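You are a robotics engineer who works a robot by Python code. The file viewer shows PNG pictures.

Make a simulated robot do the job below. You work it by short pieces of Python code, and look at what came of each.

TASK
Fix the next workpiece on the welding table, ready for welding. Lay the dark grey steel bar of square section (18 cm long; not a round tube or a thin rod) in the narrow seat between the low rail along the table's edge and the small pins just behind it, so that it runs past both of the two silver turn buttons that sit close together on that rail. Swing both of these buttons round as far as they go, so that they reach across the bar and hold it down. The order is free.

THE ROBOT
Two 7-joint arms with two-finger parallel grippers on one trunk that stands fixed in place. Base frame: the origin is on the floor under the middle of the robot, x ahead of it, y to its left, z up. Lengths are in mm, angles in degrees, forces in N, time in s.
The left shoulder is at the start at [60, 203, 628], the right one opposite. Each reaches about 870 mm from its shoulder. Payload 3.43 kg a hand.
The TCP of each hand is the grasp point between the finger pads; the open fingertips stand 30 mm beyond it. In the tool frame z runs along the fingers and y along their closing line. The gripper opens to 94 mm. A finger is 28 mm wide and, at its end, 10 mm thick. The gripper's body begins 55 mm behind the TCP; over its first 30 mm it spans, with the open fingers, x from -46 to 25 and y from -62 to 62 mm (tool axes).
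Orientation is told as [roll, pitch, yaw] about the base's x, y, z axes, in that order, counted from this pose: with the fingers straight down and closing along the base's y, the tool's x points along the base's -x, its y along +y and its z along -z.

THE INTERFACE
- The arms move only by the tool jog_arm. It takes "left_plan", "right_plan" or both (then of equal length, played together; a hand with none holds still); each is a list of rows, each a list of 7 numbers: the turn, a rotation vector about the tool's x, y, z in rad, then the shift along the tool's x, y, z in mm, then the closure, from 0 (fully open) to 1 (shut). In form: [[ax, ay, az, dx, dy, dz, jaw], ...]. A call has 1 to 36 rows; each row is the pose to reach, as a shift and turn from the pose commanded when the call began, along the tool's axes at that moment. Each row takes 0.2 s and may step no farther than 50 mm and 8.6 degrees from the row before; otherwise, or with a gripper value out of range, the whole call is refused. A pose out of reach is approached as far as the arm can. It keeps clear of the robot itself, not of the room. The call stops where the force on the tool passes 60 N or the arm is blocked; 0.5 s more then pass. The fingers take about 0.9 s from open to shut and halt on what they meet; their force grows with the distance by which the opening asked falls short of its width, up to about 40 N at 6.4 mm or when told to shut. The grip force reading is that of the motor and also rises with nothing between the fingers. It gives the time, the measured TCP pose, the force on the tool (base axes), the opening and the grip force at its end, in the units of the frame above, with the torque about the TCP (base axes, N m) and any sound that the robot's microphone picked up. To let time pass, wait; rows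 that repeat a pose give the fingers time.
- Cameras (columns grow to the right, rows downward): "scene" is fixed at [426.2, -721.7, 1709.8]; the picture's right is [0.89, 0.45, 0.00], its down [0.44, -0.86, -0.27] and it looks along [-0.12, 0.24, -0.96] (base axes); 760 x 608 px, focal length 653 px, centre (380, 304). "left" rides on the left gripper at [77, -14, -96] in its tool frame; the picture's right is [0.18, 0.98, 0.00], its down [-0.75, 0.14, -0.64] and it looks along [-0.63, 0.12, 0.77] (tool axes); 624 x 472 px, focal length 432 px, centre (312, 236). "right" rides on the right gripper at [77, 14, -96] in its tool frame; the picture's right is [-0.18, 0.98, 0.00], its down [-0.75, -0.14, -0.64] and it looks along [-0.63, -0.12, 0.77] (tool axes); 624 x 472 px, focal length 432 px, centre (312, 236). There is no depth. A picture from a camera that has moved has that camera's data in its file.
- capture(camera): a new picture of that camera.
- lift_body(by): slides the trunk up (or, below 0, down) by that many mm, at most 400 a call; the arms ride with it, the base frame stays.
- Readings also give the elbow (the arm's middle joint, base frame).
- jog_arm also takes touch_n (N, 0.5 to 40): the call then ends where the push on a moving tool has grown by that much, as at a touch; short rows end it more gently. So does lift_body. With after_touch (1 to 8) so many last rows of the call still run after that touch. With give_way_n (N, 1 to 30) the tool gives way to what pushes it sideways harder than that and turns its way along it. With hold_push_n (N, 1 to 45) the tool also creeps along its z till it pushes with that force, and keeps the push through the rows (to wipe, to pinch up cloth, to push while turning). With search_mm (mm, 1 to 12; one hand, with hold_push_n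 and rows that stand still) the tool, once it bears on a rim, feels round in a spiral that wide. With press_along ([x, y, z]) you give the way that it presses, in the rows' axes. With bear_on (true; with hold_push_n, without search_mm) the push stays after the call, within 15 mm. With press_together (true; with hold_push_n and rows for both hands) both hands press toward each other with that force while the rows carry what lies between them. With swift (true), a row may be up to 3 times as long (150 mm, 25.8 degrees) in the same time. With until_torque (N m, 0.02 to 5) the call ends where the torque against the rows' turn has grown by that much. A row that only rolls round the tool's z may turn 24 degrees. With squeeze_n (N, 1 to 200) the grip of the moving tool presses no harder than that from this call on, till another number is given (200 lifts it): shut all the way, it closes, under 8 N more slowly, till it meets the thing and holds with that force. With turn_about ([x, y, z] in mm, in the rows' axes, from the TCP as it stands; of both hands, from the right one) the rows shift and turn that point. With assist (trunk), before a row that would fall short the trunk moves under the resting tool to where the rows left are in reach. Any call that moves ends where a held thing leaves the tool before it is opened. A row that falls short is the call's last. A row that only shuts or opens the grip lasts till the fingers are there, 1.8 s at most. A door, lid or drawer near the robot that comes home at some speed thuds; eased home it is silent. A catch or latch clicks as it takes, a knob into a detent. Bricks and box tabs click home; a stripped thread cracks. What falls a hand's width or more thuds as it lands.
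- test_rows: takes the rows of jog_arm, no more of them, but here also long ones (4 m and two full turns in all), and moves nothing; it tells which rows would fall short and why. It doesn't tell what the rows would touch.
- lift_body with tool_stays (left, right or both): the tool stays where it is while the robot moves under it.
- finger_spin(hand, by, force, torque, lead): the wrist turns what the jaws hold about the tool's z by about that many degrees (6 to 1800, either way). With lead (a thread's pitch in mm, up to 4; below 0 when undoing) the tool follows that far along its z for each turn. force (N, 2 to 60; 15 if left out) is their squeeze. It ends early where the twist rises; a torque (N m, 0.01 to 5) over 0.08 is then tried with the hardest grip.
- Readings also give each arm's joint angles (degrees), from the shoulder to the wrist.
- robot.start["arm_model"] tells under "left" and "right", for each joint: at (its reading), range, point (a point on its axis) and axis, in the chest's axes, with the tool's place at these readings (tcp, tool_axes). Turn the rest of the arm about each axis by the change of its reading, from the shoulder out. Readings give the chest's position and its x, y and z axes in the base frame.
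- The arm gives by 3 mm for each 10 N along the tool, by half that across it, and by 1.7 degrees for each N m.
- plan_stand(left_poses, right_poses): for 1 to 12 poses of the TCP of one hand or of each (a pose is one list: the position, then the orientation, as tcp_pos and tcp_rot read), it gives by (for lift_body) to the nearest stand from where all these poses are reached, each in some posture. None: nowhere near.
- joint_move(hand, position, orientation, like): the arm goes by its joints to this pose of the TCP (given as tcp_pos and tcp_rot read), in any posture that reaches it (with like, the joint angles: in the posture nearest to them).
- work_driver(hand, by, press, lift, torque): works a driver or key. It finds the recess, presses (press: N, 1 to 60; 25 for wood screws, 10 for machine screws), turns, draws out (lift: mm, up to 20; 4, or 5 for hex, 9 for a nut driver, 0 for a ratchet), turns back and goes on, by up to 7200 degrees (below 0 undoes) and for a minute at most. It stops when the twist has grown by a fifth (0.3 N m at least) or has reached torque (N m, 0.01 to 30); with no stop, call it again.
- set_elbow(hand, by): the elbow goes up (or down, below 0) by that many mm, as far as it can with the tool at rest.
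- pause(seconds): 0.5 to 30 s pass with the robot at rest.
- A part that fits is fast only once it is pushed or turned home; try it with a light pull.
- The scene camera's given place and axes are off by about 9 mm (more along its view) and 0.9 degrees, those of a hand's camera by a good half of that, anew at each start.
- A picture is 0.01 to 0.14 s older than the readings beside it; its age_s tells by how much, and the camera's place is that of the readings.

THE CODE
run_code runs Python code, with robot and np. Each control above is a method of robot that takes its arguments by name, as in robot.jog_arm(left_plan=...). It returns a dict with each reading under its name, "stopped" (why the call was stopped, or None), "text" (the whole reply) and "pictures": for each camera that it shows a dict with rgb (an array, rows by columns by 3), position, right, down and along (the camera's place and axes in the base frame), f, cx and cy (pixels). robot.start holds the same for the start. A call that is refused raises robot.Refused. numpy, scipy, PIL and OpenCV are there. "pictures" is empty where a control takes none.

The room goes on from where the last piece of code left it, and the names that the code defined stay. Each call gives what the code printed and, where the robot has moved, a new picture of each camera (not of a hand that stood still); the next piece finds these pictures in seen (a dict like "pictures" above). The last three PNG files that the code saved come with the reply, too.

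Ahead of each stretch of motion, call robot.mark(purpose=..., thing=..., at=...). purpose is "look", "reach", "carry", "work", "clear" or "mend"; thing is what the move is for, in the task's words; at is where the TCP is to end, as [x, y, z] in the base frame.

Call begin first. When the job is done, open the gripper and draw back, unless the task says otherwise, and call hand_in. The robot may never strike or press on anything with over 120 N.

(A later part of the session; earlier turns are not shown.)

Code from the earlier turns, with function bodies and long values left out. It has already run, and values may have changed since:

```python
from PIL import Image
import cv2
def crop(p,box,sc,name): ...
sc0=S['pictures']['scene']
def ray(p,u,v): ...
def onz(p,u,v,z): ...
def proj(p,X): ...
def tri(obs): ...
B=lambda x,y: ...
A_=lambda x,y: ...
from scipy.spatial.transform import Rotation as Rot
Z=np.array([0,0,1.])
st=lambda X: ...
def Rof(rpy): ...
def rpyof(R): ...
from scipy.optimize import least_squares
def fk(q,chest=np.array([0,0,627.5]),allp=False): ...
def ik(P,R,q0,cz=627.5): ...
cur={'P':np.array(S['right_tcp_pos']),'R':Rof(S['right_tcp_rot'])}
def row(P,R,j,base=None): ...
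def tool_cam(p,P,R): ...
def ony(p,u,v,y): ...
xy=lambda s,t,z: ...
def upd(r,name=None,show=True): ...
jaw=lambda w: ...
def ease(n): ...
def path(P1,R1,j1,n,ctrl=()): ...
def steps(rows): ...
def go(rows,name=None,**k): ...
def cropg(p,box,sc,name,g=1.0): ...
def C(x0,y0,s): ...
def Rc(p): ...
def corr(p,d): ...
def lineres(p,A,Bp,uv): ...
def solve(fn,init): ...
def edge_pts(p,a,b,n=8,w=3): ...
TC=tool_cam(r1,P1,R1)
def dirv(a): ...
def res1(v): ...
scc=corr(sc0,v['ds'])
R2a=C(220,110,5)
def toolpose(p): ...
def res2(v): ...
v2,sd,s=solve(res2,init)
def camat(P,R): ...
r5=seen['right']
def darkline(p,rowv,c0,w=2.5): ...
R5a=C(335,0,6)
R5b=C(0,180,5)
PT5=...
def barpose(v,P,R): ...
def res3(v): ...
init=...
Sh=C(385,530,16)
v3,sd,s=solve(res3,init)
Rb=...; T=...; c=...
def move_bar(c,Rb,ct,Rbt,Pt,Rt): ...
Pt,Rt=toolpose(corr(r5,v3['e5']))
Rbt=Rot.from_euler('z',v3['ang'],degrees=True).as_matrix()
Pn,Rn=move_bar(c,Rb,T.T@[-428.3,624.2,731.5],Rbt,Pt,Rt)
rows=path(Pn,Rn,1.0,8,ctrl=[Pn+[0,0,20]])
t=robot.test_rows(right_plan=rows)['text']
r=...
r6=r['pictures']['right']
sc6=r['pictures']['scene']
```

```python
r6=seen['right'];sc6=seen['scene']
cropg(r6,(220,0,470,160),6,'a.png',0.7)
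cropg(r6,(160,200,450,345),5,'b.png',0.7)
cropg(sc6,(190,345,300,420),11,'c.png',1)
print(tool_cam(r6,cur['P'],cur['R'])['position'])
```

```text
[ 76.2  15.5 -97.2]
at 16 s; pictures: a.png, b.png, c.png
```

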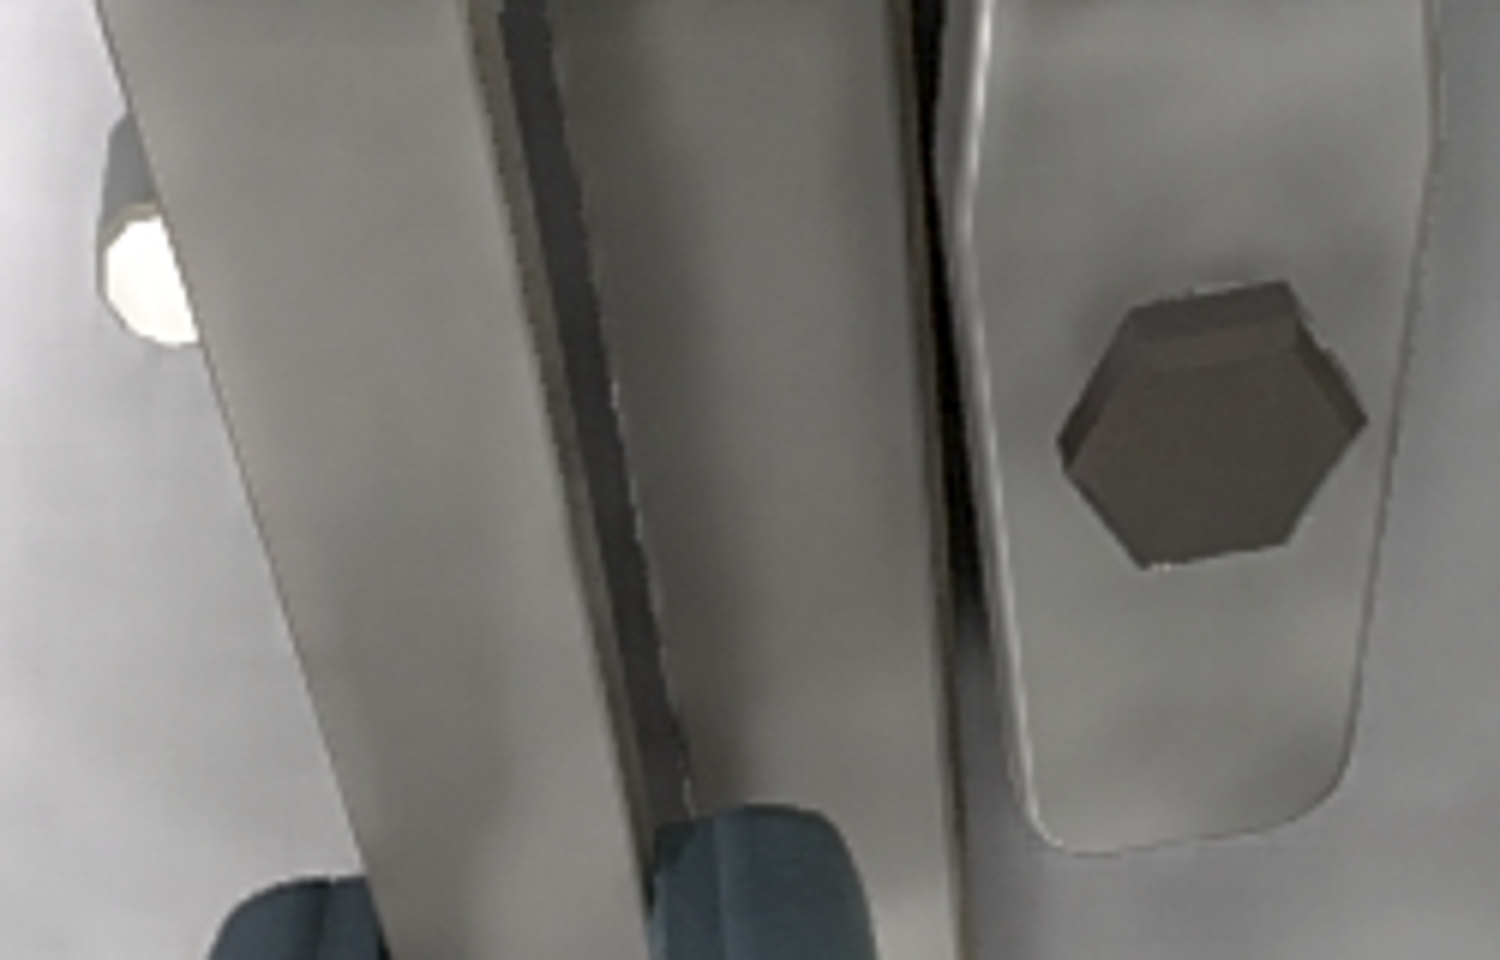

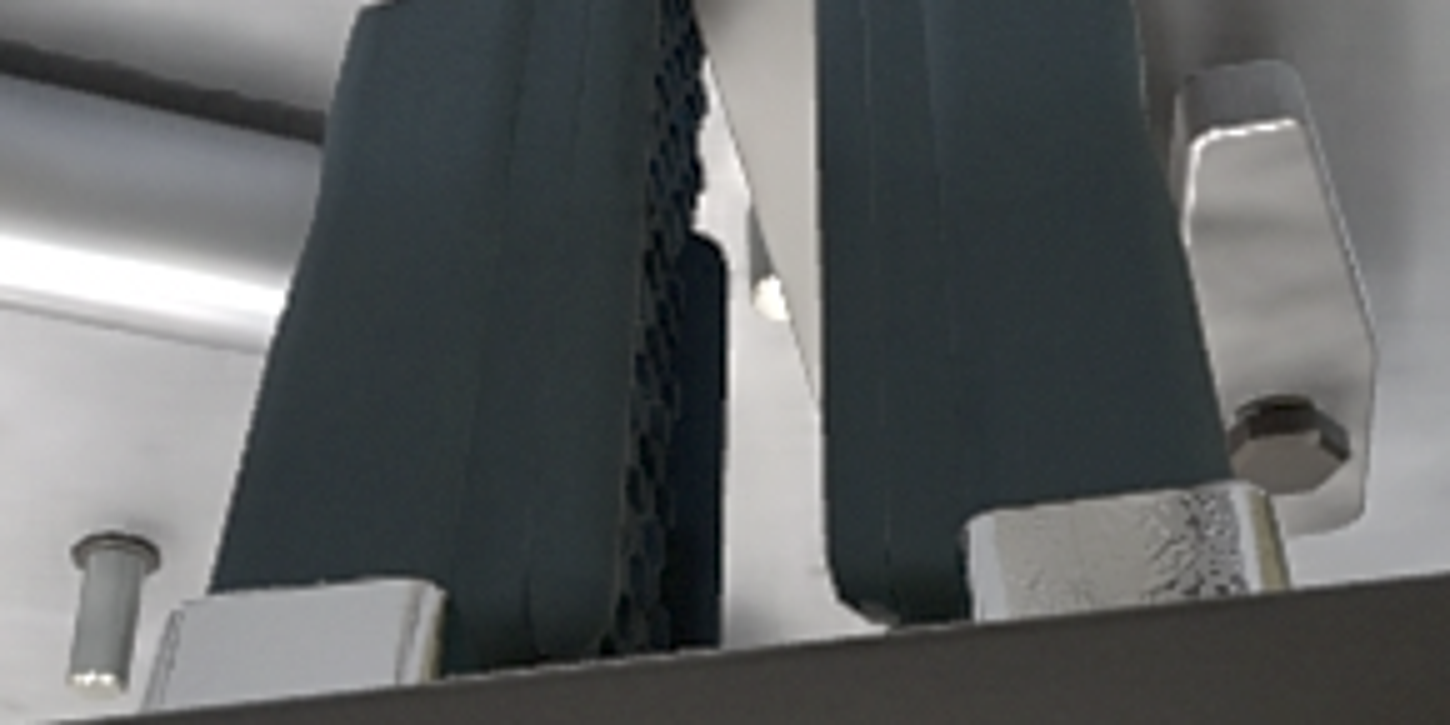

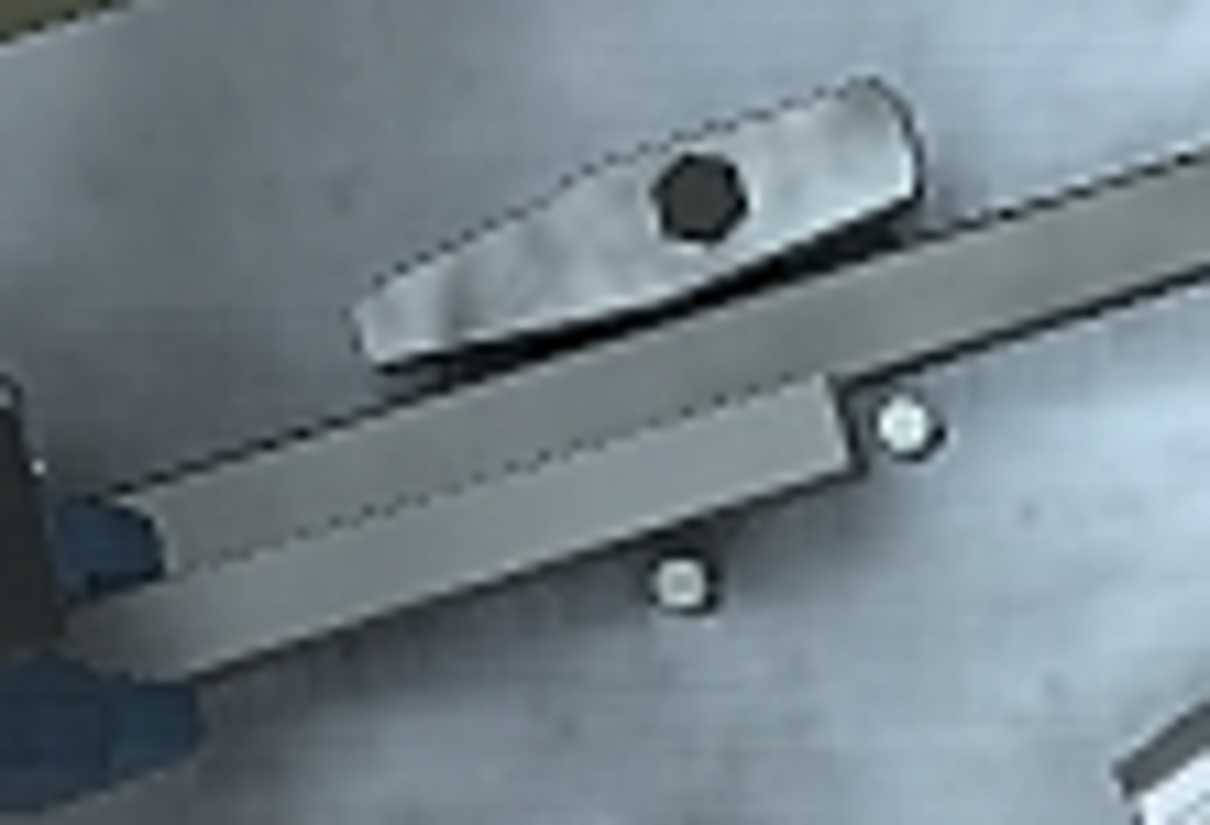

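```python
R6a=C(220,0,6);R6b=C(160,200,5);S6=C(190,345,11)
LE6=np.vstack([edge_pts(r6,(238,8),(241,17),2,3),edge_pts(r6,(257,70),(276,130),4,3),[R6b(712,70),R6b(815,400)]])
FE6=edge_pts(r6,(497,295),(540,170),4,4)
def res4(v):
    o=res3(v); c6=corr(r6,v['dh']+v['e6']); cs=corr(sc0,v['ds']); o.append(v['e6']/[.8,.8,.8,.1,.1,.1])
    for k,h,uv,sg in (('p2',v['hs'],R6a(177,274),.8),('p3',v['hs'],R6b(788,297),1.),('bt1',v['hb'],R6a(1216,446),.5),('b2',v['hb'],R6b(1288,463),.6),('g0',.7,R6b(116,552),.6),('g1',v['hp'],R6b(97,684),.6)):
        o.append((proj(c6,np.r_[v[k],v['zt']+h])-uv)/sg)
    d=dirv(v['ang']);n=np.array([d[1],-d[0],0])
    def L(c,t,h,pts,s): A=n*t+Z*(v['zt']+h); o.append(np.array([lineres(c,A,A+100*d,uv) for uv in pts])/s)
    L(c6,v['ri'],v['rh'],[R6a(548,10),R6a(616,400),R6a(688,790)],.5);L(c6,v['ro'],v['rh'],[R6a(912,10),R6a(938,480),R6a(968,940)],.8);L(c6,v['front'],0,FE6,.8)
    h=v['bw']/2;c,Rb=barpose(v,*toolpose(corr(r6,v['e6'])))
    for uv,a,b in ((S6(823,372),1,1),(S6(852,460),1,-1)): o.append((proj(cs,c+Rb@[90*a,h*b,0])-uv)/.4)
    for uv,b in ((S6(215,565),1),(S6(215,664),-1)): o.append(lineres(cs,c+Rb@[0,h*b,0],c+Rb@[50,h*b,0],uv)/.4)
    for pts,b,zz in ((LE6,-1,0),([R6a(467,10),R6a(546,400),R6a(630,800)],1,0),([R6a(500,10),R6a(574,400),R6a(650,800)],1,-2*h)):
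        o.append(np.array([lineres(c6,c+Rb@[0,h*b,zz],c+Rb@[50,h*b,zz],uv) for uv in pts])/.5)
    return o
v4,sd,s=solve(res4,dict(v3,e6=np.zeros(6)))
with np.printoptions(precision=2):
    for k in ('ds','dh','e5','e6','zt','bw','fz','front','ang','hs','hb','hp','ri','ro','rh','ip','iy','io'): print(k,np.round(v4[k],2),np.round(sd[k],2))
    print(s.fun[-48:].round(1),(s.fun**2).sum())
    d=dirv(v4['ang']);n=np.array([d[1],-d[0],0]);T=np.array([d,n,Z])
    for k in ('p1','p2','p3','p4','bt1','b2'): print(k,T[:2,:2]@v4[k])
    Pt,Rt=toolpose(corr(r6,v4['e6']));c,Rb=barpose(v4,Pt,Rt);print(T@c,T@Rb[:,0]*90,T@Rb[:,1]*7, 'low corner',T@(Pt+Rt@[13.4,0,v4['fz']]))
```

```text
ds [  0.39  -1.52 -10.44  -0.73  -0.56  -0.06] [2.91 3.08 1.73 0.18 0.16 0.07]
dh [-0.21 -1.36 -4.13 -0.36 -0.17 -0.38] [0.27 0.77 0.95 0.11 0.09 0.08]
e5 [ 0.31 -0.23 -0.27 -0.01  0.03  0.02] [0.51 0.5  0.49 0.09 0.07 0.07]
e6 [-0.15  0.65  0.1  -0.05 -0.07  0.  ] [0.56 0.53 0.55 0.09 0.07 0.08]
zt 699.29 1.11
bw 13.73 0.07
fz 30.05 0.94
front 529.1 0.58
ang 44.92 0.07
hs 11.26 0.35
hb 27.57 0.42
hp 19.28 0.29
ri 616.05 0.53
ro 600.08 0.53
rh 12.46 0.42
ip 13.45 0.34
iy 0.03 0.09
io [18.89  0.02  5.76] [0.56 0.12 0.52]
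[-0.2  0.8  0.1 -0.5 -0.7  0.   0.2 -0.2 -0.3 -0.6  0.4  0.3  0.3  0.4
 -0.1  0.2 -0.5  0.3  0.3  0.9  0.2 -2.  -0.4  0.1 -0.4 -0.1 -0.9  0.5
  0.6 -0.3 -0.1  1.2  0.7 -0.3  0.2  0.3  0.8  0.6  0.6  0.6  0.6  0.9
  0.6  0.4 -0.8 -1.8 -1.4 -1. ] 106.87322311203917
p1 [-524.45  624.45]
p2 [-488.64  636.61]
p3 [-368.89  636.68]
p4 [-332.82  624.61]
bt1 [-479.54  588.22]
b2 [-349.46  587.64]
[-428.38  624.98  733.49] [90.    0.19  0.33] [ 0.02 -7.    0.  ] low corner [-460.27  624.93  724.49]
at 16 s; pictures: none, as the robot has not moved
```

```python
Rn=Rot.from_euler('z',0.1,degrees=True).as_matrix()@Rot.from_rotvec(np.radians(0.2)*cur['R'][:,1]).as_matrix()@cur['R']
rows=[[float(a) for a in row(cur['P']+T.T@[-0.1,dt,dz],Rn,1.0)] for dt,dz in ((-.5,-2.5),(-.7,-5),(-.7,-7.3),(-.7,-9),(-.7,-10.3),(-.7,-11.3),(-.7,-12.2))]
robot.mark(purpose='carry',thing='dark grey square steel bar',at=[float(a) for a in cur['P']+T.T@[0,-.7,-12.2]])
r=go(rows,'in seat',touch_n=3)
```

```text
stopped: None
time_s: 17.9
right_tcp_pos: [119.0, -763.8, 744.1]
right_tcp_rot: [0.0, -13.8, 44.9]
right_contact_force: [-0.4, -1.1, -2.0]
right_wrist_torque: [-0.1, 0.07, 0.0]
right_grip_width: 13.4
right_gripper_force: 39.4
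right_joint angles: [83.0, 27.8, -9.1, 39.9, 14.4, 101.8, -132.9]
right_elbow: [76.8, -481.4, 897.2]
right joints allow a turn about the tool's z of: [320.0, -40.0]
trunk travel left (down, up): [-248.0, 2.0]
chest position: [0.8, -1.9, 692.6]
chest axes: [[1.0, 0.0, -0.0011], [0.0, 1.0, 0.0024], [0.0011, -0.0024, 1.0]]
at 18 s; pictures: scene, right
```

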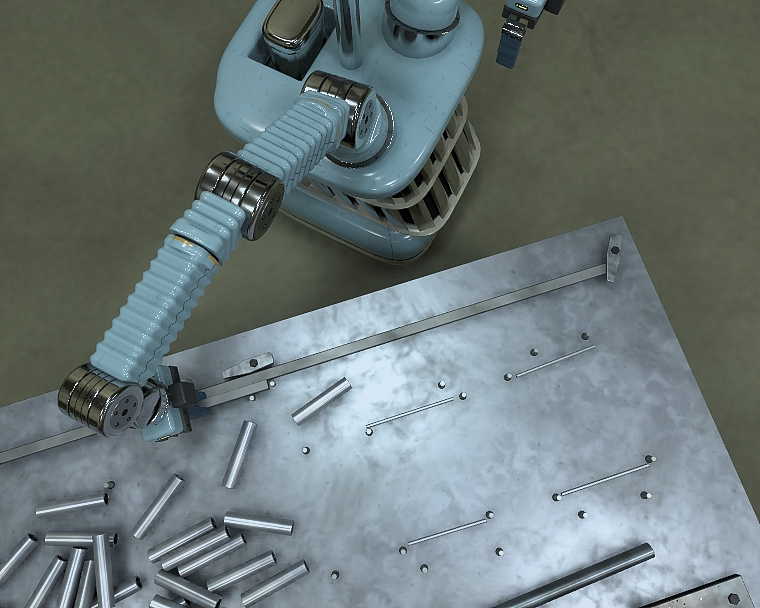

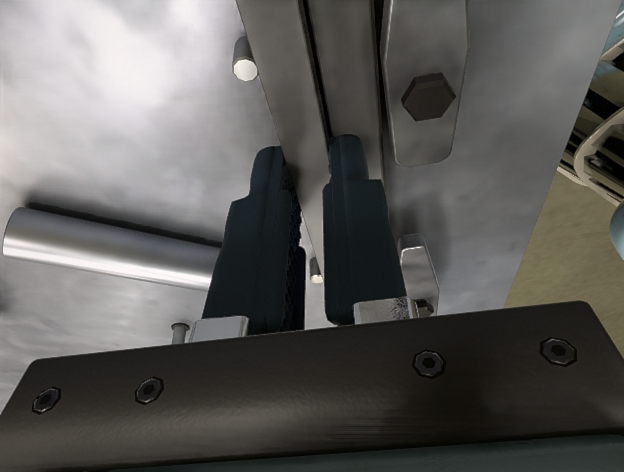

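```python
r7=seen['right'];sc7=seen['scene']
robot.mark(purpose='clear',thing='dark grey square steel bar',at=[float(a) for a in cur['P']])
r=go([[0,0,0,0,0,0,jaw(w)] for w in (12,16,21)],'released')
```

```text
stopped: None
time_s: 18.9
right_tcp_pos: [119.8, -762.5, 744.4]
right_tcp_rot: [0.2, -13.5, 44.7]
right_contact_force: [-1.1, 0.3, 2.4]
right_mean force: [-0.3, 0.17, 0.52]
right_wrist_torque: [0.0, 0.03, 0.01]
right_grip_width: 20.8
right_gripper_force: 1.2
right_joint angles: [82.8, 27.7, -9.2, 40.3, 14.0, 101.6, -132.9]
right_elbow: [77.0, -482.4, 896.8]
right joints allow a turn about the tool's z of: [320.0, -40.0]
trunk travel left (down, up): [-248.0, 2.0]
chest position: [0.7, -1.6, 692.7]
chest axes: [[1.0, -0.0001, -0.0009], [0.0001, 1.0, 0.002], [0.0009, -0.002, 1.0]]
at 19 s; pictures: scene, right
```

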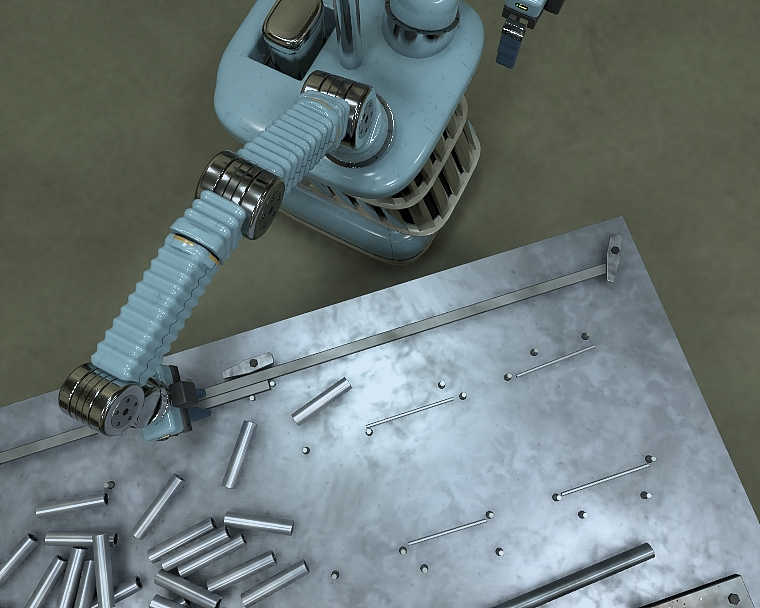

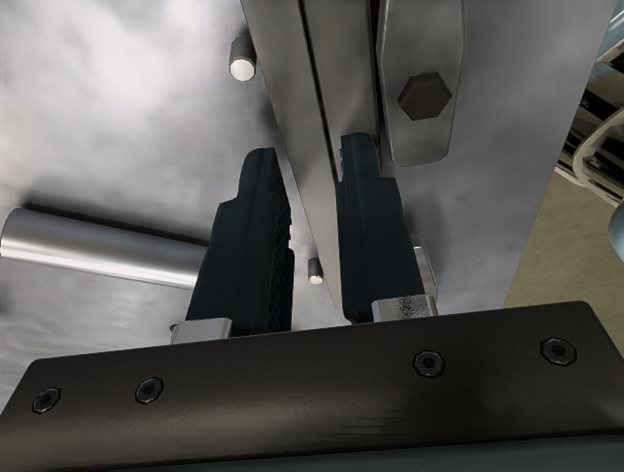

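```python
r8=seen['right'];sc8=seen['scene']
cropg(r8,(220,0,480,180),6,'a.png',0.7)
cropg(r8,(270,180,450,330),6,'b.png',0.7)
cropg(sc8,(190,345,300,420),11,'c.png',1)
```

```text
at 19 s; pictures: a.png, b.png, c.png
```

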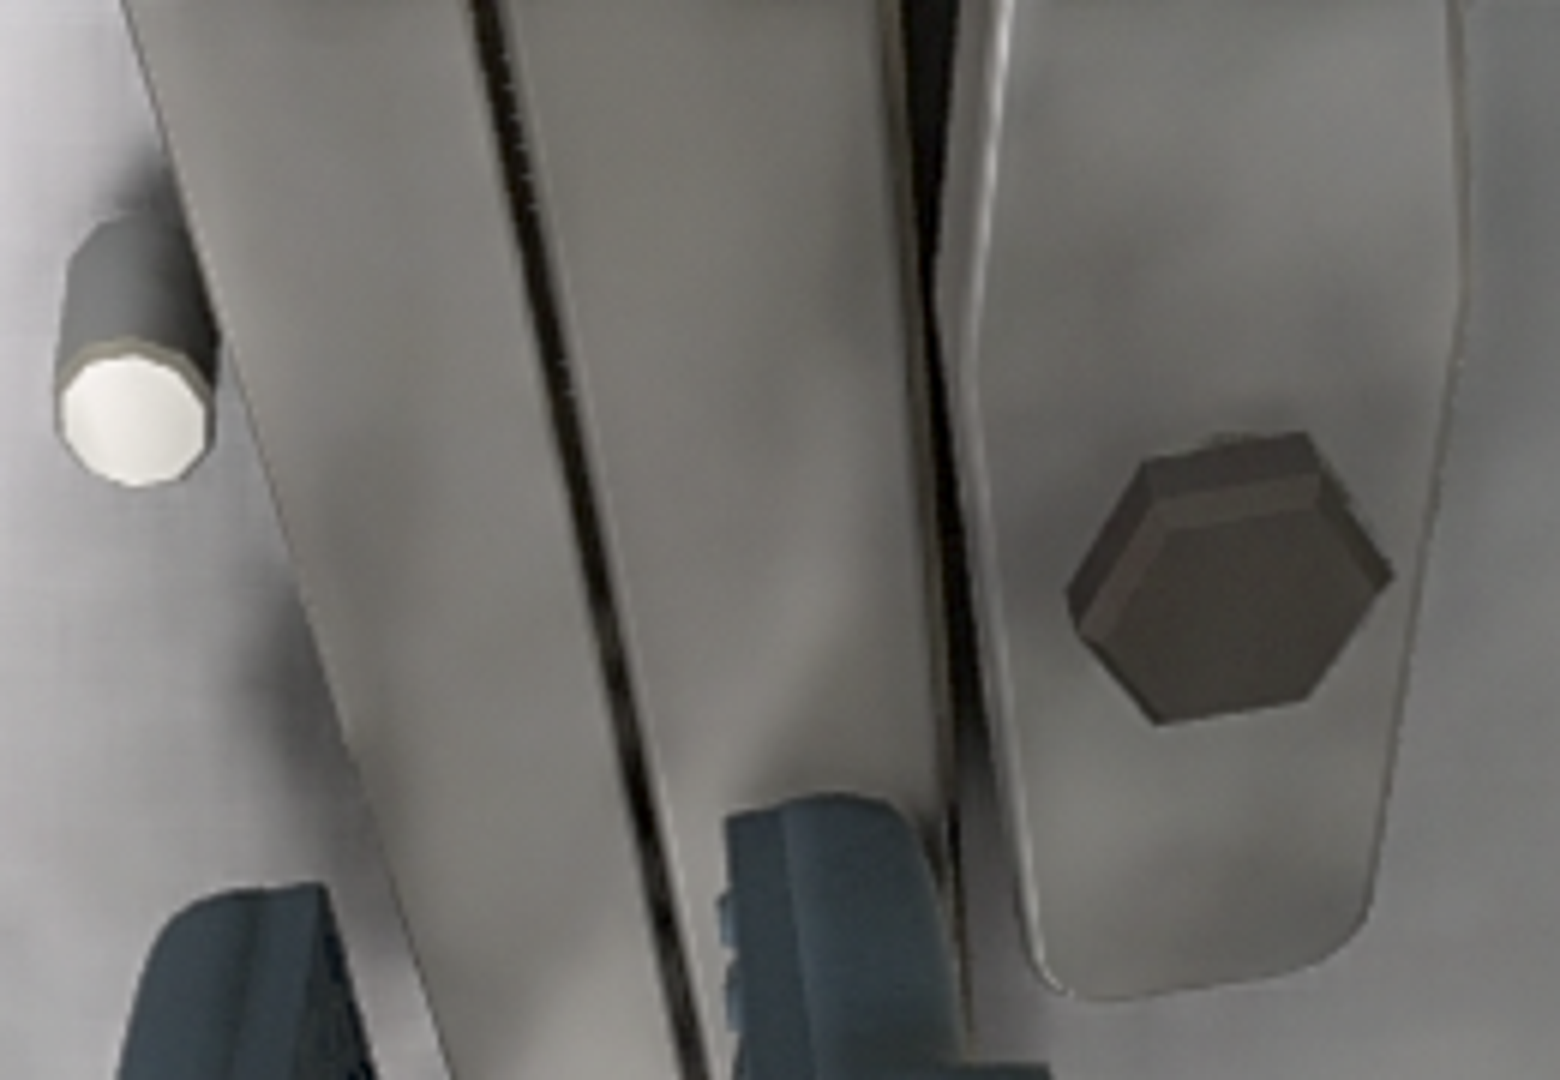

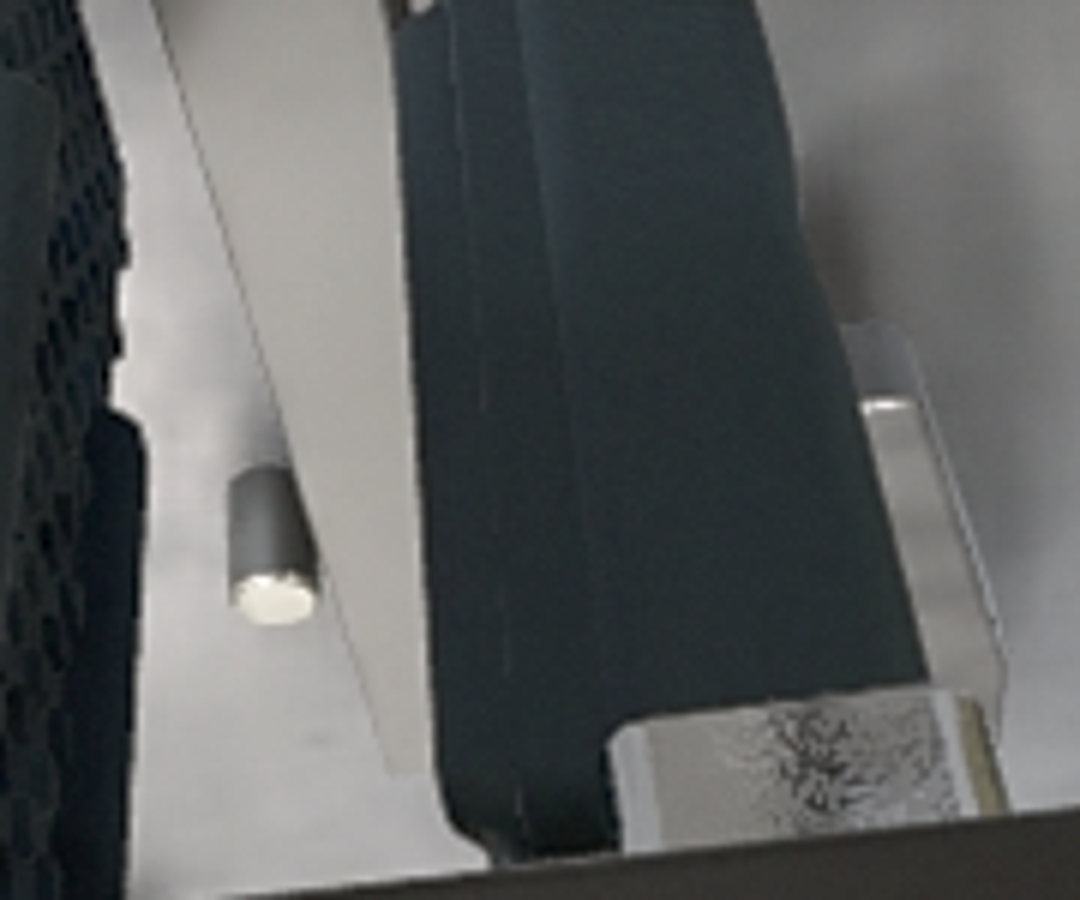

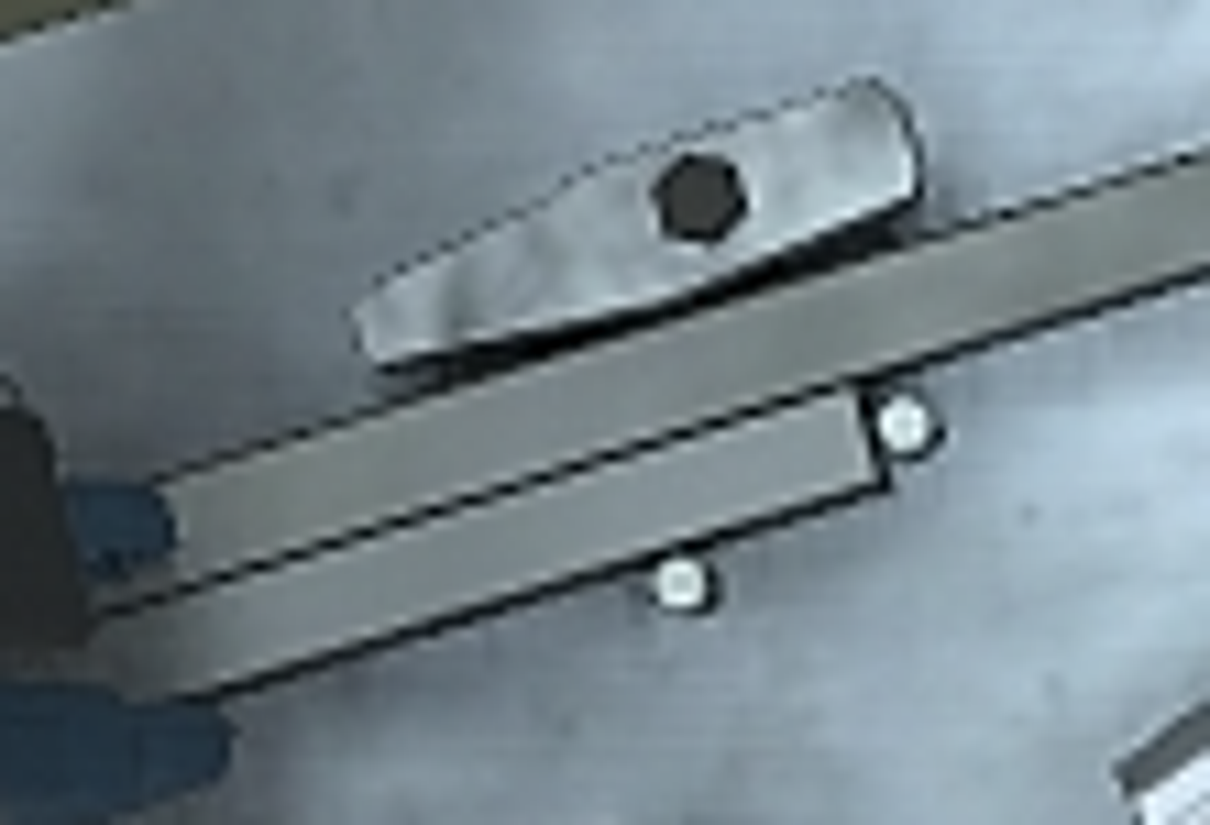

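```python
R8a=C(220,0,6);R8b=C(270,180,6);v=v4;zt=v['zt']
def locate(p,obs):
    def f(e):
        c=corr(p,v['dh']+e); return np.concatenate([(e-v['e6'])/[.8,.8,.8,.1,.1,.1]]+[(proj(c,np.r_[v[k],zt+v[h]])-uv)/.6 for k,h,uv in obs])
    s=least_squares(f,np.zeros(6)); print('loc',s.x.round(2),s.fun[6:].round(1)); return s.x
e8=locate(r8,[('p2','hs',R8a(134,420)),('p3','hs',R8b(275,600)),('bt1','hb',R8a(1236,611))])
c8=corr(r8,v['dh']+e8);c5=corr(r5,v['dh']+v['e5']);c6=corr(r6,v['dh']+v['e6']);cs=corr(sc0,v['ds'])
print('bar edges',[(T@onz(c8,*uv,zt+14))[:2] for uv in (R8a(124,0),R8a(470,0),R8a(455,1075),R8a(675,1075),R8b(388,775))])
print('far corner',T@tri([(c8,*R8b(388,775)),(cs,*S6(876,478))])[0])
print('tip2 top',T@tri([(c5,*R5a(1015,35)),(c6,*R6b(1246,128))])[0], tri([(c5,*R5a(1015,35)),(c6,*R6b(1246,128))])[1])
print('shoulder',T@tri([(c5,*R5a(1115,650)),(c6,*R6b(1377,360))])[0])
for zz in (712,714,716): print('tip2 bottom',T@onz(c6,*R6b(1238,63),zz))
for zz in (723,):
    print([(T@onz(c5,*R5a(*a),zz))[:2] for a in ((925,70),(1015,35),(1100,25),(1115,650),(1020,1050),(900,1100),(778,1095),(772,715))])
    print([(T@onz(c8,*R8a(*a),zz))[:2] for a in ((1000,0),(965,380),(1040,980),(1200,995),(1365,930),(1465,300),(1455,0))])
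Pt,Rt=toolpose(corr(r8,e8));print(T@Pt,T@cur['P'],T@(Pt+Rt@[13.4,0,30]))
t=corr(TC,v['dh'])
def onx(p,u,vv,x):
    o,d=ray(p,u,vv); return o+d*(x-o[0])/d[0]
print([onx(t,*R2a(*a),13.4) for a in ((678,117),(790,100),(840,135),(885,320),(962,325),(668,370))])
```

```text
loc [ 0.  -0.2 -0.1 -0.  -0.1  0. ] [ 0.1 -0.3 -0.2 -0.1 -0.   0.1]
bar edges [array([-508.3,  630.6]), array([-505.5,  616.9]), array([-444.8,  630.6]), array([-441.9,  617.7]), array([-339.8,  631.3])]
far corner [-338.4  631.2  712.7]
tip2 top [-401.6  591.1  721.3] [array([-0., -0.]), array([0., 0.])]
shoulder [-361.4  578.5  722.5]
tip2 bottom [-398.9  590.3  712. ]
tip2 bottom [-401.5  590.6  714. ]
tip2 bottom [-404.   590.9  716. ]
[array([-401.6,  596. ]), array([-402.5,  591.8]), array([-402.2,  587.6]), array([-362.,  579.]), array([-326.1,  578.7]), array([-322.5,  586.7]), array([-325.1,  595.8]), array([-361.3,  599.7])]
[array([-506. ,  596.9]), array([-490.7,  599. ]), array([-454.9,  597. ]), array([-451.9,  588.6]), array([-454.8,  580.1]), array([-490.1,  578.5]), array([-502.6,  580.1])]
[-454.2  623.6  744.6] [-453.6  624.5  744.4] [-460.2  623.5  712.3]
[array([13.4, 16.1, 30.3]), array([13.4, 23.3, 30.1]), array([13.4, 25.8, 24.4]), array([13.4, 25.6,  3. ]), array([13.4, 29.5,  1.4]), array([13.4, 13.5,  1.3])]
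at 19 s; pictures: none, as the robot has not moved
```

```python
OFF=cur['P']-Pt   # reading minus camera-derived
OFF=T.T@np.array([0.3,0.5,-0.2])
YAW=v['ang']+13; Rp=Rof([0,0,YAW]); ZP=715.8+30
PIV={1:np.array([-479.5,588.0]),2:np.array([-349.5,587.8])}
def pushpose(k,th,rad=42,gap=0):
    th=np.radians(th); a=np.array([-np.cos(th),np.sin(th)]); p=np.array([np.sin(th),np.cos(th)])
    hw=10.5-(rad-11)*5/41
    corner=T.T@np.r_[PIV[k]+rad*a-(hw+gap)*p,ZP]
    return corner-Rp@np.array([-13.7,-10.3,0])+OFF
Pa=pushpose(1,0,gap=6)
rows=path(Pa,Rp,1.0,11,ctrl=[cur['P']+[0,0,36],Pa+[0,0,30]])
for i,w in enumerate((21,21,17,10,4)): rows[i][6]=jaw(w)
for rw in rows[5:]: rw[6]=1.0
for rw in rows:
    Pq=cur['P']+cur['R']@rw[3:6];Rq=cur['R']@Rot.from_rotvec(rw[:3]).as_matrix();h=47*(1-rw[6])+10
    print([T@(Pq-OFF+Rq@[a,h,30]) for a in (14,-14)])
t=robot.test_rows(right_plan=rows)['text'];print(steps(rows),t)
t2=robot.test_rows(right_plan=rows+[[float(a) for a in row(pushpose(1,th),Rp,1)] for th in range(0,111,10)])['text'];print(t2)
robot.mark(purpose='reach',thing='first silver turn button',at=[float(a) for a in Pa])
if 'every row' in t and 'every row' in t2: r=go(rows,'behind b1')
```

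```text
[array([-460.8,  603.4,  714.7]), array([-433.6,  603.3,  721.1])]
[array([-463.3,  602.4,  720.8]), array([-435.9,  602. ,  726.8])]
[array([-469.9,  601. ,  728.2]), array([-442.4,  599.9,  733.5])]
[array([-481.7,  597.7,  734.5]), array([-454.2,  595.9,  739.1])]
[array([-498.,  591.,  738.]), array([-470.4,  588.3,  741.8])]
[array([-516. ,  582.2,  738. ]), array([-488.4,  578.6,  740.8])]
[array([-532.4,  572.5,  734.6]), array([-504.8,  568.1,  736.6])]
[array([-544.2,  565.8,  729. ]), array([-516.7,  560.7,  730.2])]
[array([-550.5,  562.5,  722.8]), array([-523.1,  556.8,  723.3])]
[array([-552.7,  561.7,  717.8]), array([-525.4,  555.6,  717.9])]
[array([-553.1,  561.7,  715.8]), array([-525.8,  555.4,  715.8])]
(np.float64(20.32090546376688), np.float64(2.564181512443733)) every row is in reach
every row is in reach
stopped: None
time_s: 21.4
right_tcp_pos: [21.8, -784.2, 744.6]
right_tcp_rot: [-0.2, 0.0, 58.3]
right_contact_force: [0.2, -0.3, -0.2]
right_wrist_torque: [-0.03, -0.01, 0.02]
right_grip_width: 0.3
right_gripper_force: 28.3
right_joint angles: [89.4, 23.6, -10.8, 46.9, 7.5, 89.7, -155.5]
right_elbow: [55.2, -465.7, 918.2]
right joints allow a turn about the tool's z of: [340.0, -20.0]
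trunk travel left (down, up): [-248.0, 2.0]
chest position: [0.7, -1.7, 692.6]
chest axes: [[1.0, -0.0001, -0.0008], [0.0001, 1.0, 0.0021], [0.0008, -0.0021, 1.0]]
at 21 s; pictures: scene, right
```

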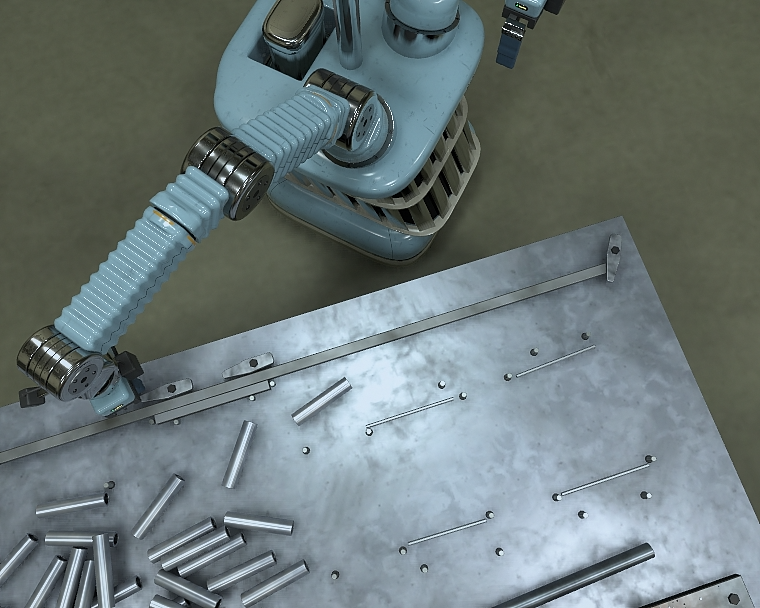

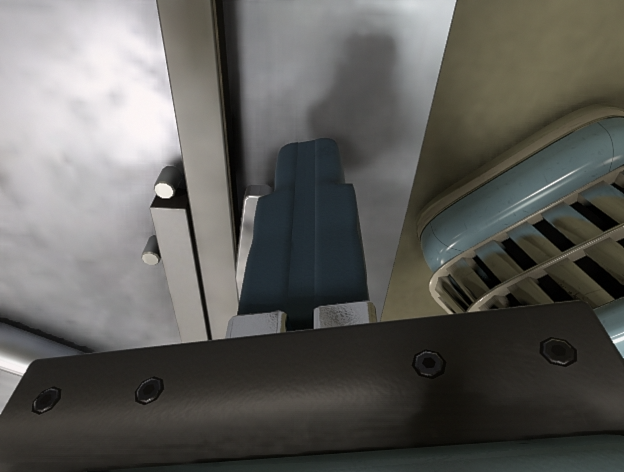

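```python
r9=seen['right'];sc9=seen['scene']
cropg(r9,(120,130,300,290),7,'a.png',0.7)
c9=corr(r9,v['dh']+v['e6'])
for k in ('p1','p2'): print((proj(c9,np.r_[v[k],zt+v['hs']])-[120,130])*7)
Pt,Rt=toolpose(corr(r9,v['e6']));print(T@Pt,T@cur['P'],T@Pa)
```

```text
[328.5 425.1]
[225.4 902. ]
[-537.2  569.8  745.1] [-538.3  570.7  744.6] [-536.9  568.8  745.6]
at 21 s; pictures: a.png
```

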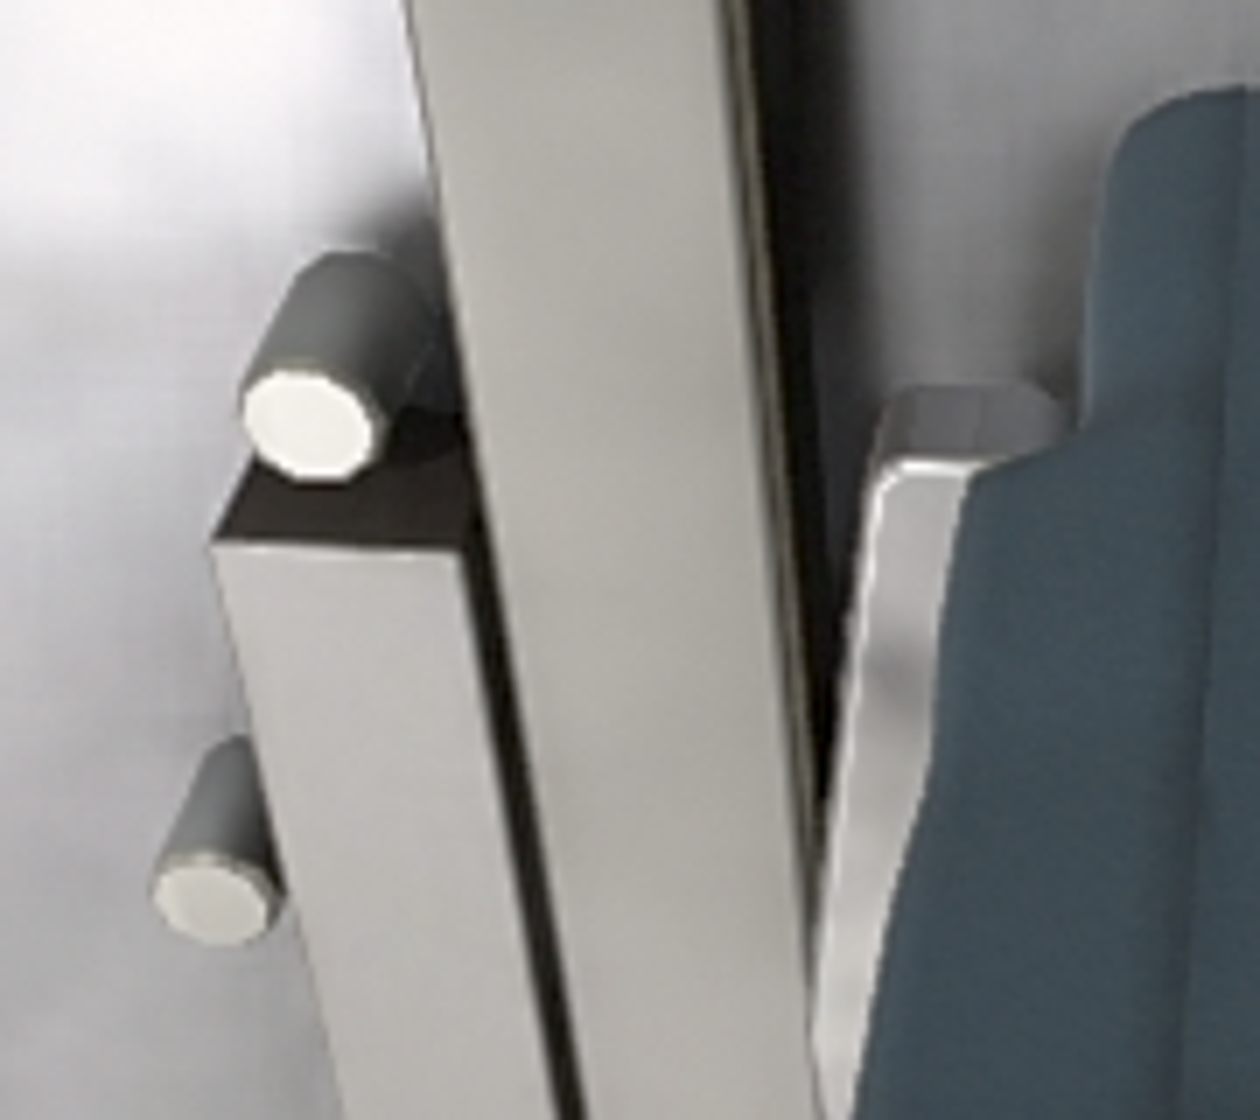

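```python
OFF=cur['P']-T.T@np.array([-537.2,569.0,745.1]); ZP=745.6; Rp=cur['R'].copy()
rows=[[float(a) for a in row(pushpose(1,0,41.5,gap=3),Rp,1.0)]]+[[float(a) for a in row(pushpose(1,th,41),Rp,1.0)] for th in np.linspace(0,80,14)]
print(steps(rows))
robot.mark(purpose='work',thing='first silver turn button',at=[float(a) for a in pushpose(1,92,41)])
r=go(rows,'b1 80',touch_n=15)
```

```text
(np.float64(4.462340191741133), np.float64(0.0))
stopped: stopped in row 15 (right hand): the force on the tool changed by as much as was asked; the commanded pose now lies on the row's line, as far along as the tool got
time_s: 25.2
right_tcp_pos: [69.1, -802.5, 744.5]
right_tcp_rot: [0.4, 0.7, 57.8]
right_contact_force: [-4.5, -2.2, -1.4]
right_wrist_torque: [-0.07, 0.13, -0.01]
right_grip_width: 0.3
right_gripper_force: 28.6
right_joint angles: [84.3, 29.2, -10.8, 36.3, 5.5, 94.3, -149.0]
right_elbow: [72.8, -486.1, 890.7]
right joints allow a turn about the tool's z of: [330.0, -20.0]
trunk travel left (down, up): [-248.0, 2.0]
chest position: [0.5, -1.9, 692.6]
chest axes: [[1.0, 0.0004, -0.0005], [-0.0004, 1.0, 0.0026], [0.0005, -0.0026, 1.0]]
stopped in row 15 (right hand): the force on the tool changed by as much as was asked; the commanded pose now lies on the row's line, as far along as the tool got
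at 25 s; pictures: scene, right
```

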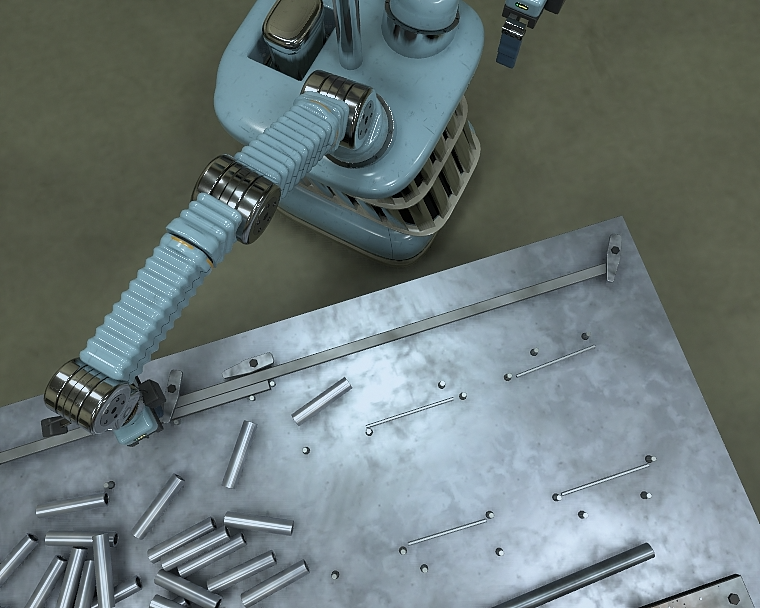

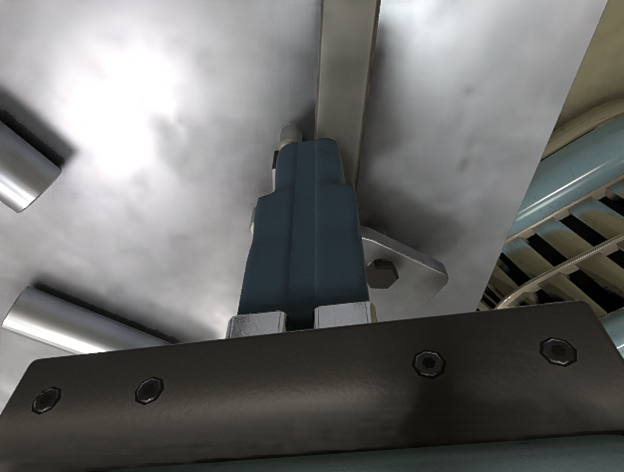

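```python
r10=seen['right'];sc10=seen['scene']
def ortho(p,s0,s1,t0,t1,z,k=6):
    ss,tt=np.meshgrid(np.arange(s0,s1,1/k),np.arange(t0,t1,1/k)); X=np.stack([ss,tt,np.full_like(ss,z)],-1)@T-p['position']
    a=X@p['along'];u=p['cx']+p['f']*(X@p['right'])/a-.5;w=p['cy']+p['f']*(X@p['down'])/a-.5
    return cv2.remap(p['rgb'],u.astype('f4'),w.astype('f4'),cv2.INTER_CUBIC)
X3=T@onz(cs,615.5,250,727);print(X3)
a=ortho(corr(sc10,v['ds']),-479.5-60,-479.5+60,588-50,588+70,722,5);b=ortho(corr(sc10,v['ds']),round(X3[0])-60,round(X3[0])+60,round(X3[1])-50,round(X3[1])+70,722,5)
Image.fromarray(np.hstack([a[:600,:600],b[:600,:600]])).save('a.png')
cropg(r10,(230,110,470,330),5,'b.png',0.7)
print(T@cur['P'],[ (th,(T@pushpose(1,th,41)).round(1)) for th in (60,65,70,75)])
```

```text
[250.8 588.4 727. ]
[-517.7  617.1  744.5] [(60, array([-522.7,  614.9,  745.1])), (65, array([-519.8,  617.1,  745.1])), (70, array([-516.7,  619. ,  745.1])), (75, array([-513.5,  620.7,  745.1]))]
at 25 s; pictures: a.png, b.png
```

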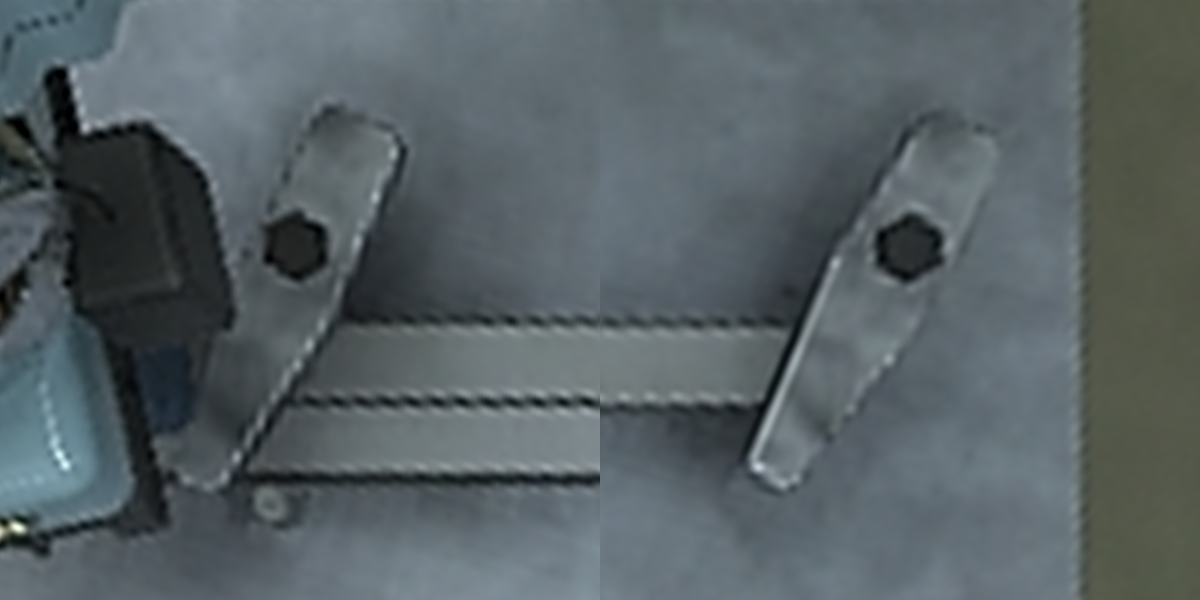

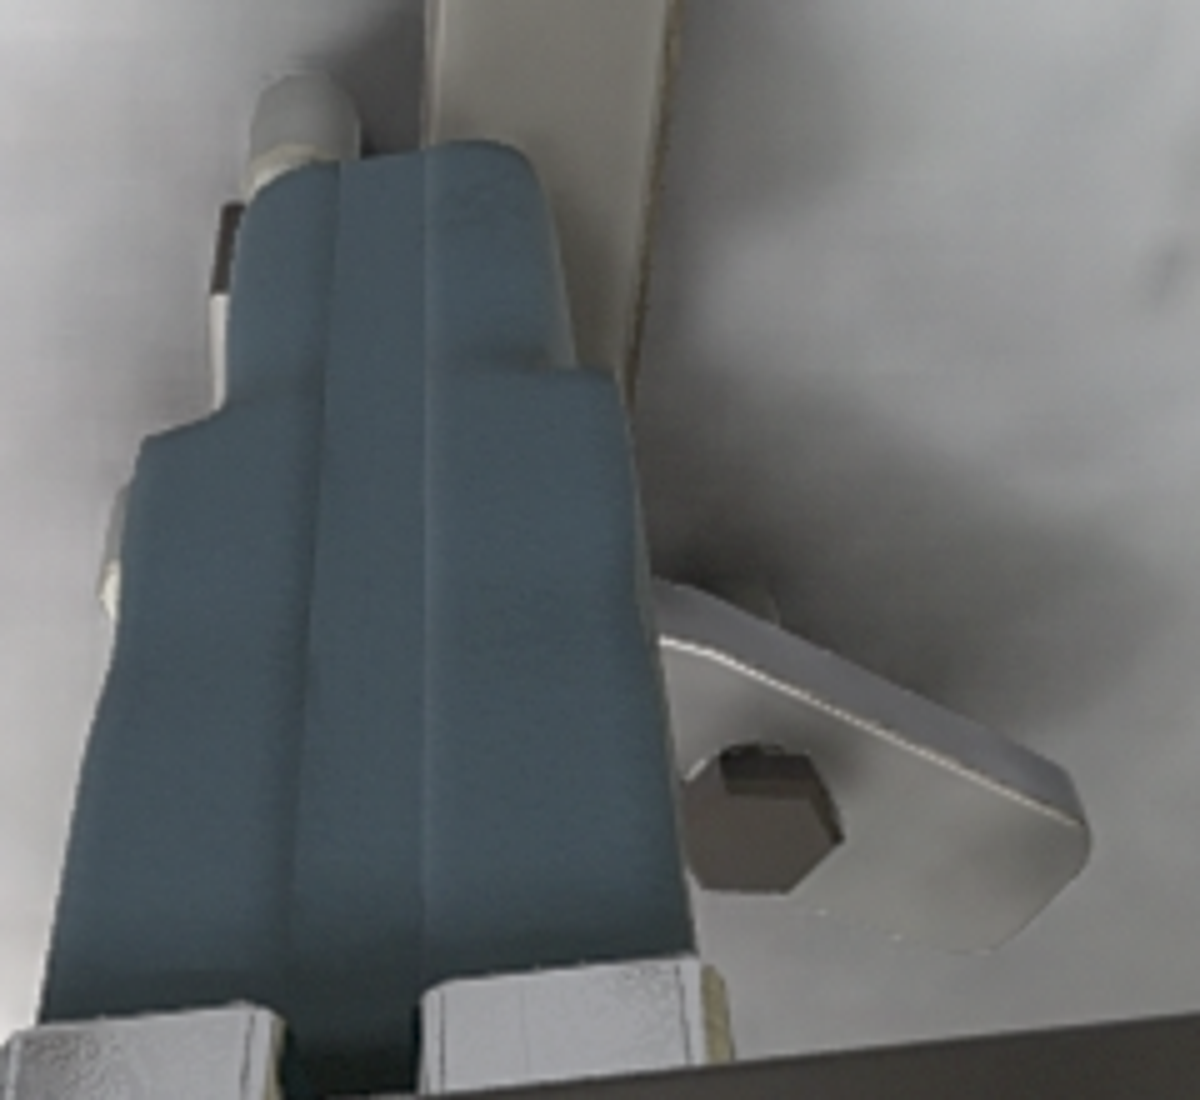

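```python
pd=T.T@np.array([np.sin(np.radians(70)),np.cos(np.radians(70)),0])
rows=[[float(a) for a in row(cur['P']+pd*x+[0,0,.3],cur['R'],1.0)] for x in (1.2,2.4,3.4,4.4,5.3,6.2,7,7.8,8.6)]
r=go(rows,'b1 home',touch_n=18)
p=robot.capture(camera='scene')['pictures']['scene']
a=ortho(corr(sc10,v['ds']),-479.5-60,-479.5+60,588-50,588+70,722,5);b=ortho(corr(p,v['ds']),-479.5-60,-479.5+60,588-50,588+70,722,5)
Image.fromarray(np.hstack([a[:600,:600],b[:600,:600]])).save('a.png');print(T@cur['P'])
```

```text
stopped: None
time_s: 27.3
right_tcp_pos: [70.0, -801.2, 745.3]
right_tcp_rot: [0.5, 1.2, 57.7]
right_contact_force: [-18.4, -11.1, -0.9]
right_wrist_torque: [-0.28, 0.54, -0.05]
right_grip_width: 0.3
right_gripper_force: 28.3
right_joint angles: [83.5, 28.3, -10.9, 37.9, 4.8, 93.3, -148.5]
right_elbow: [77.5, -482.1, 895.7]
right joints allow a turn about the tool's z of: [330.0, -20.0]
trunk travel left (down, up): [-248.0, 2.0]
chest position: [0.7, -2.7, 692.6]
chest axes: [[1.0, -0.0002, 0.0005], [0.0002, 1.0, 0.0032], [-0.0005, -0.0032, 1.0]]
[-516.1  616.8  745.3]
at 27 s; pictures: scene, a.png
```

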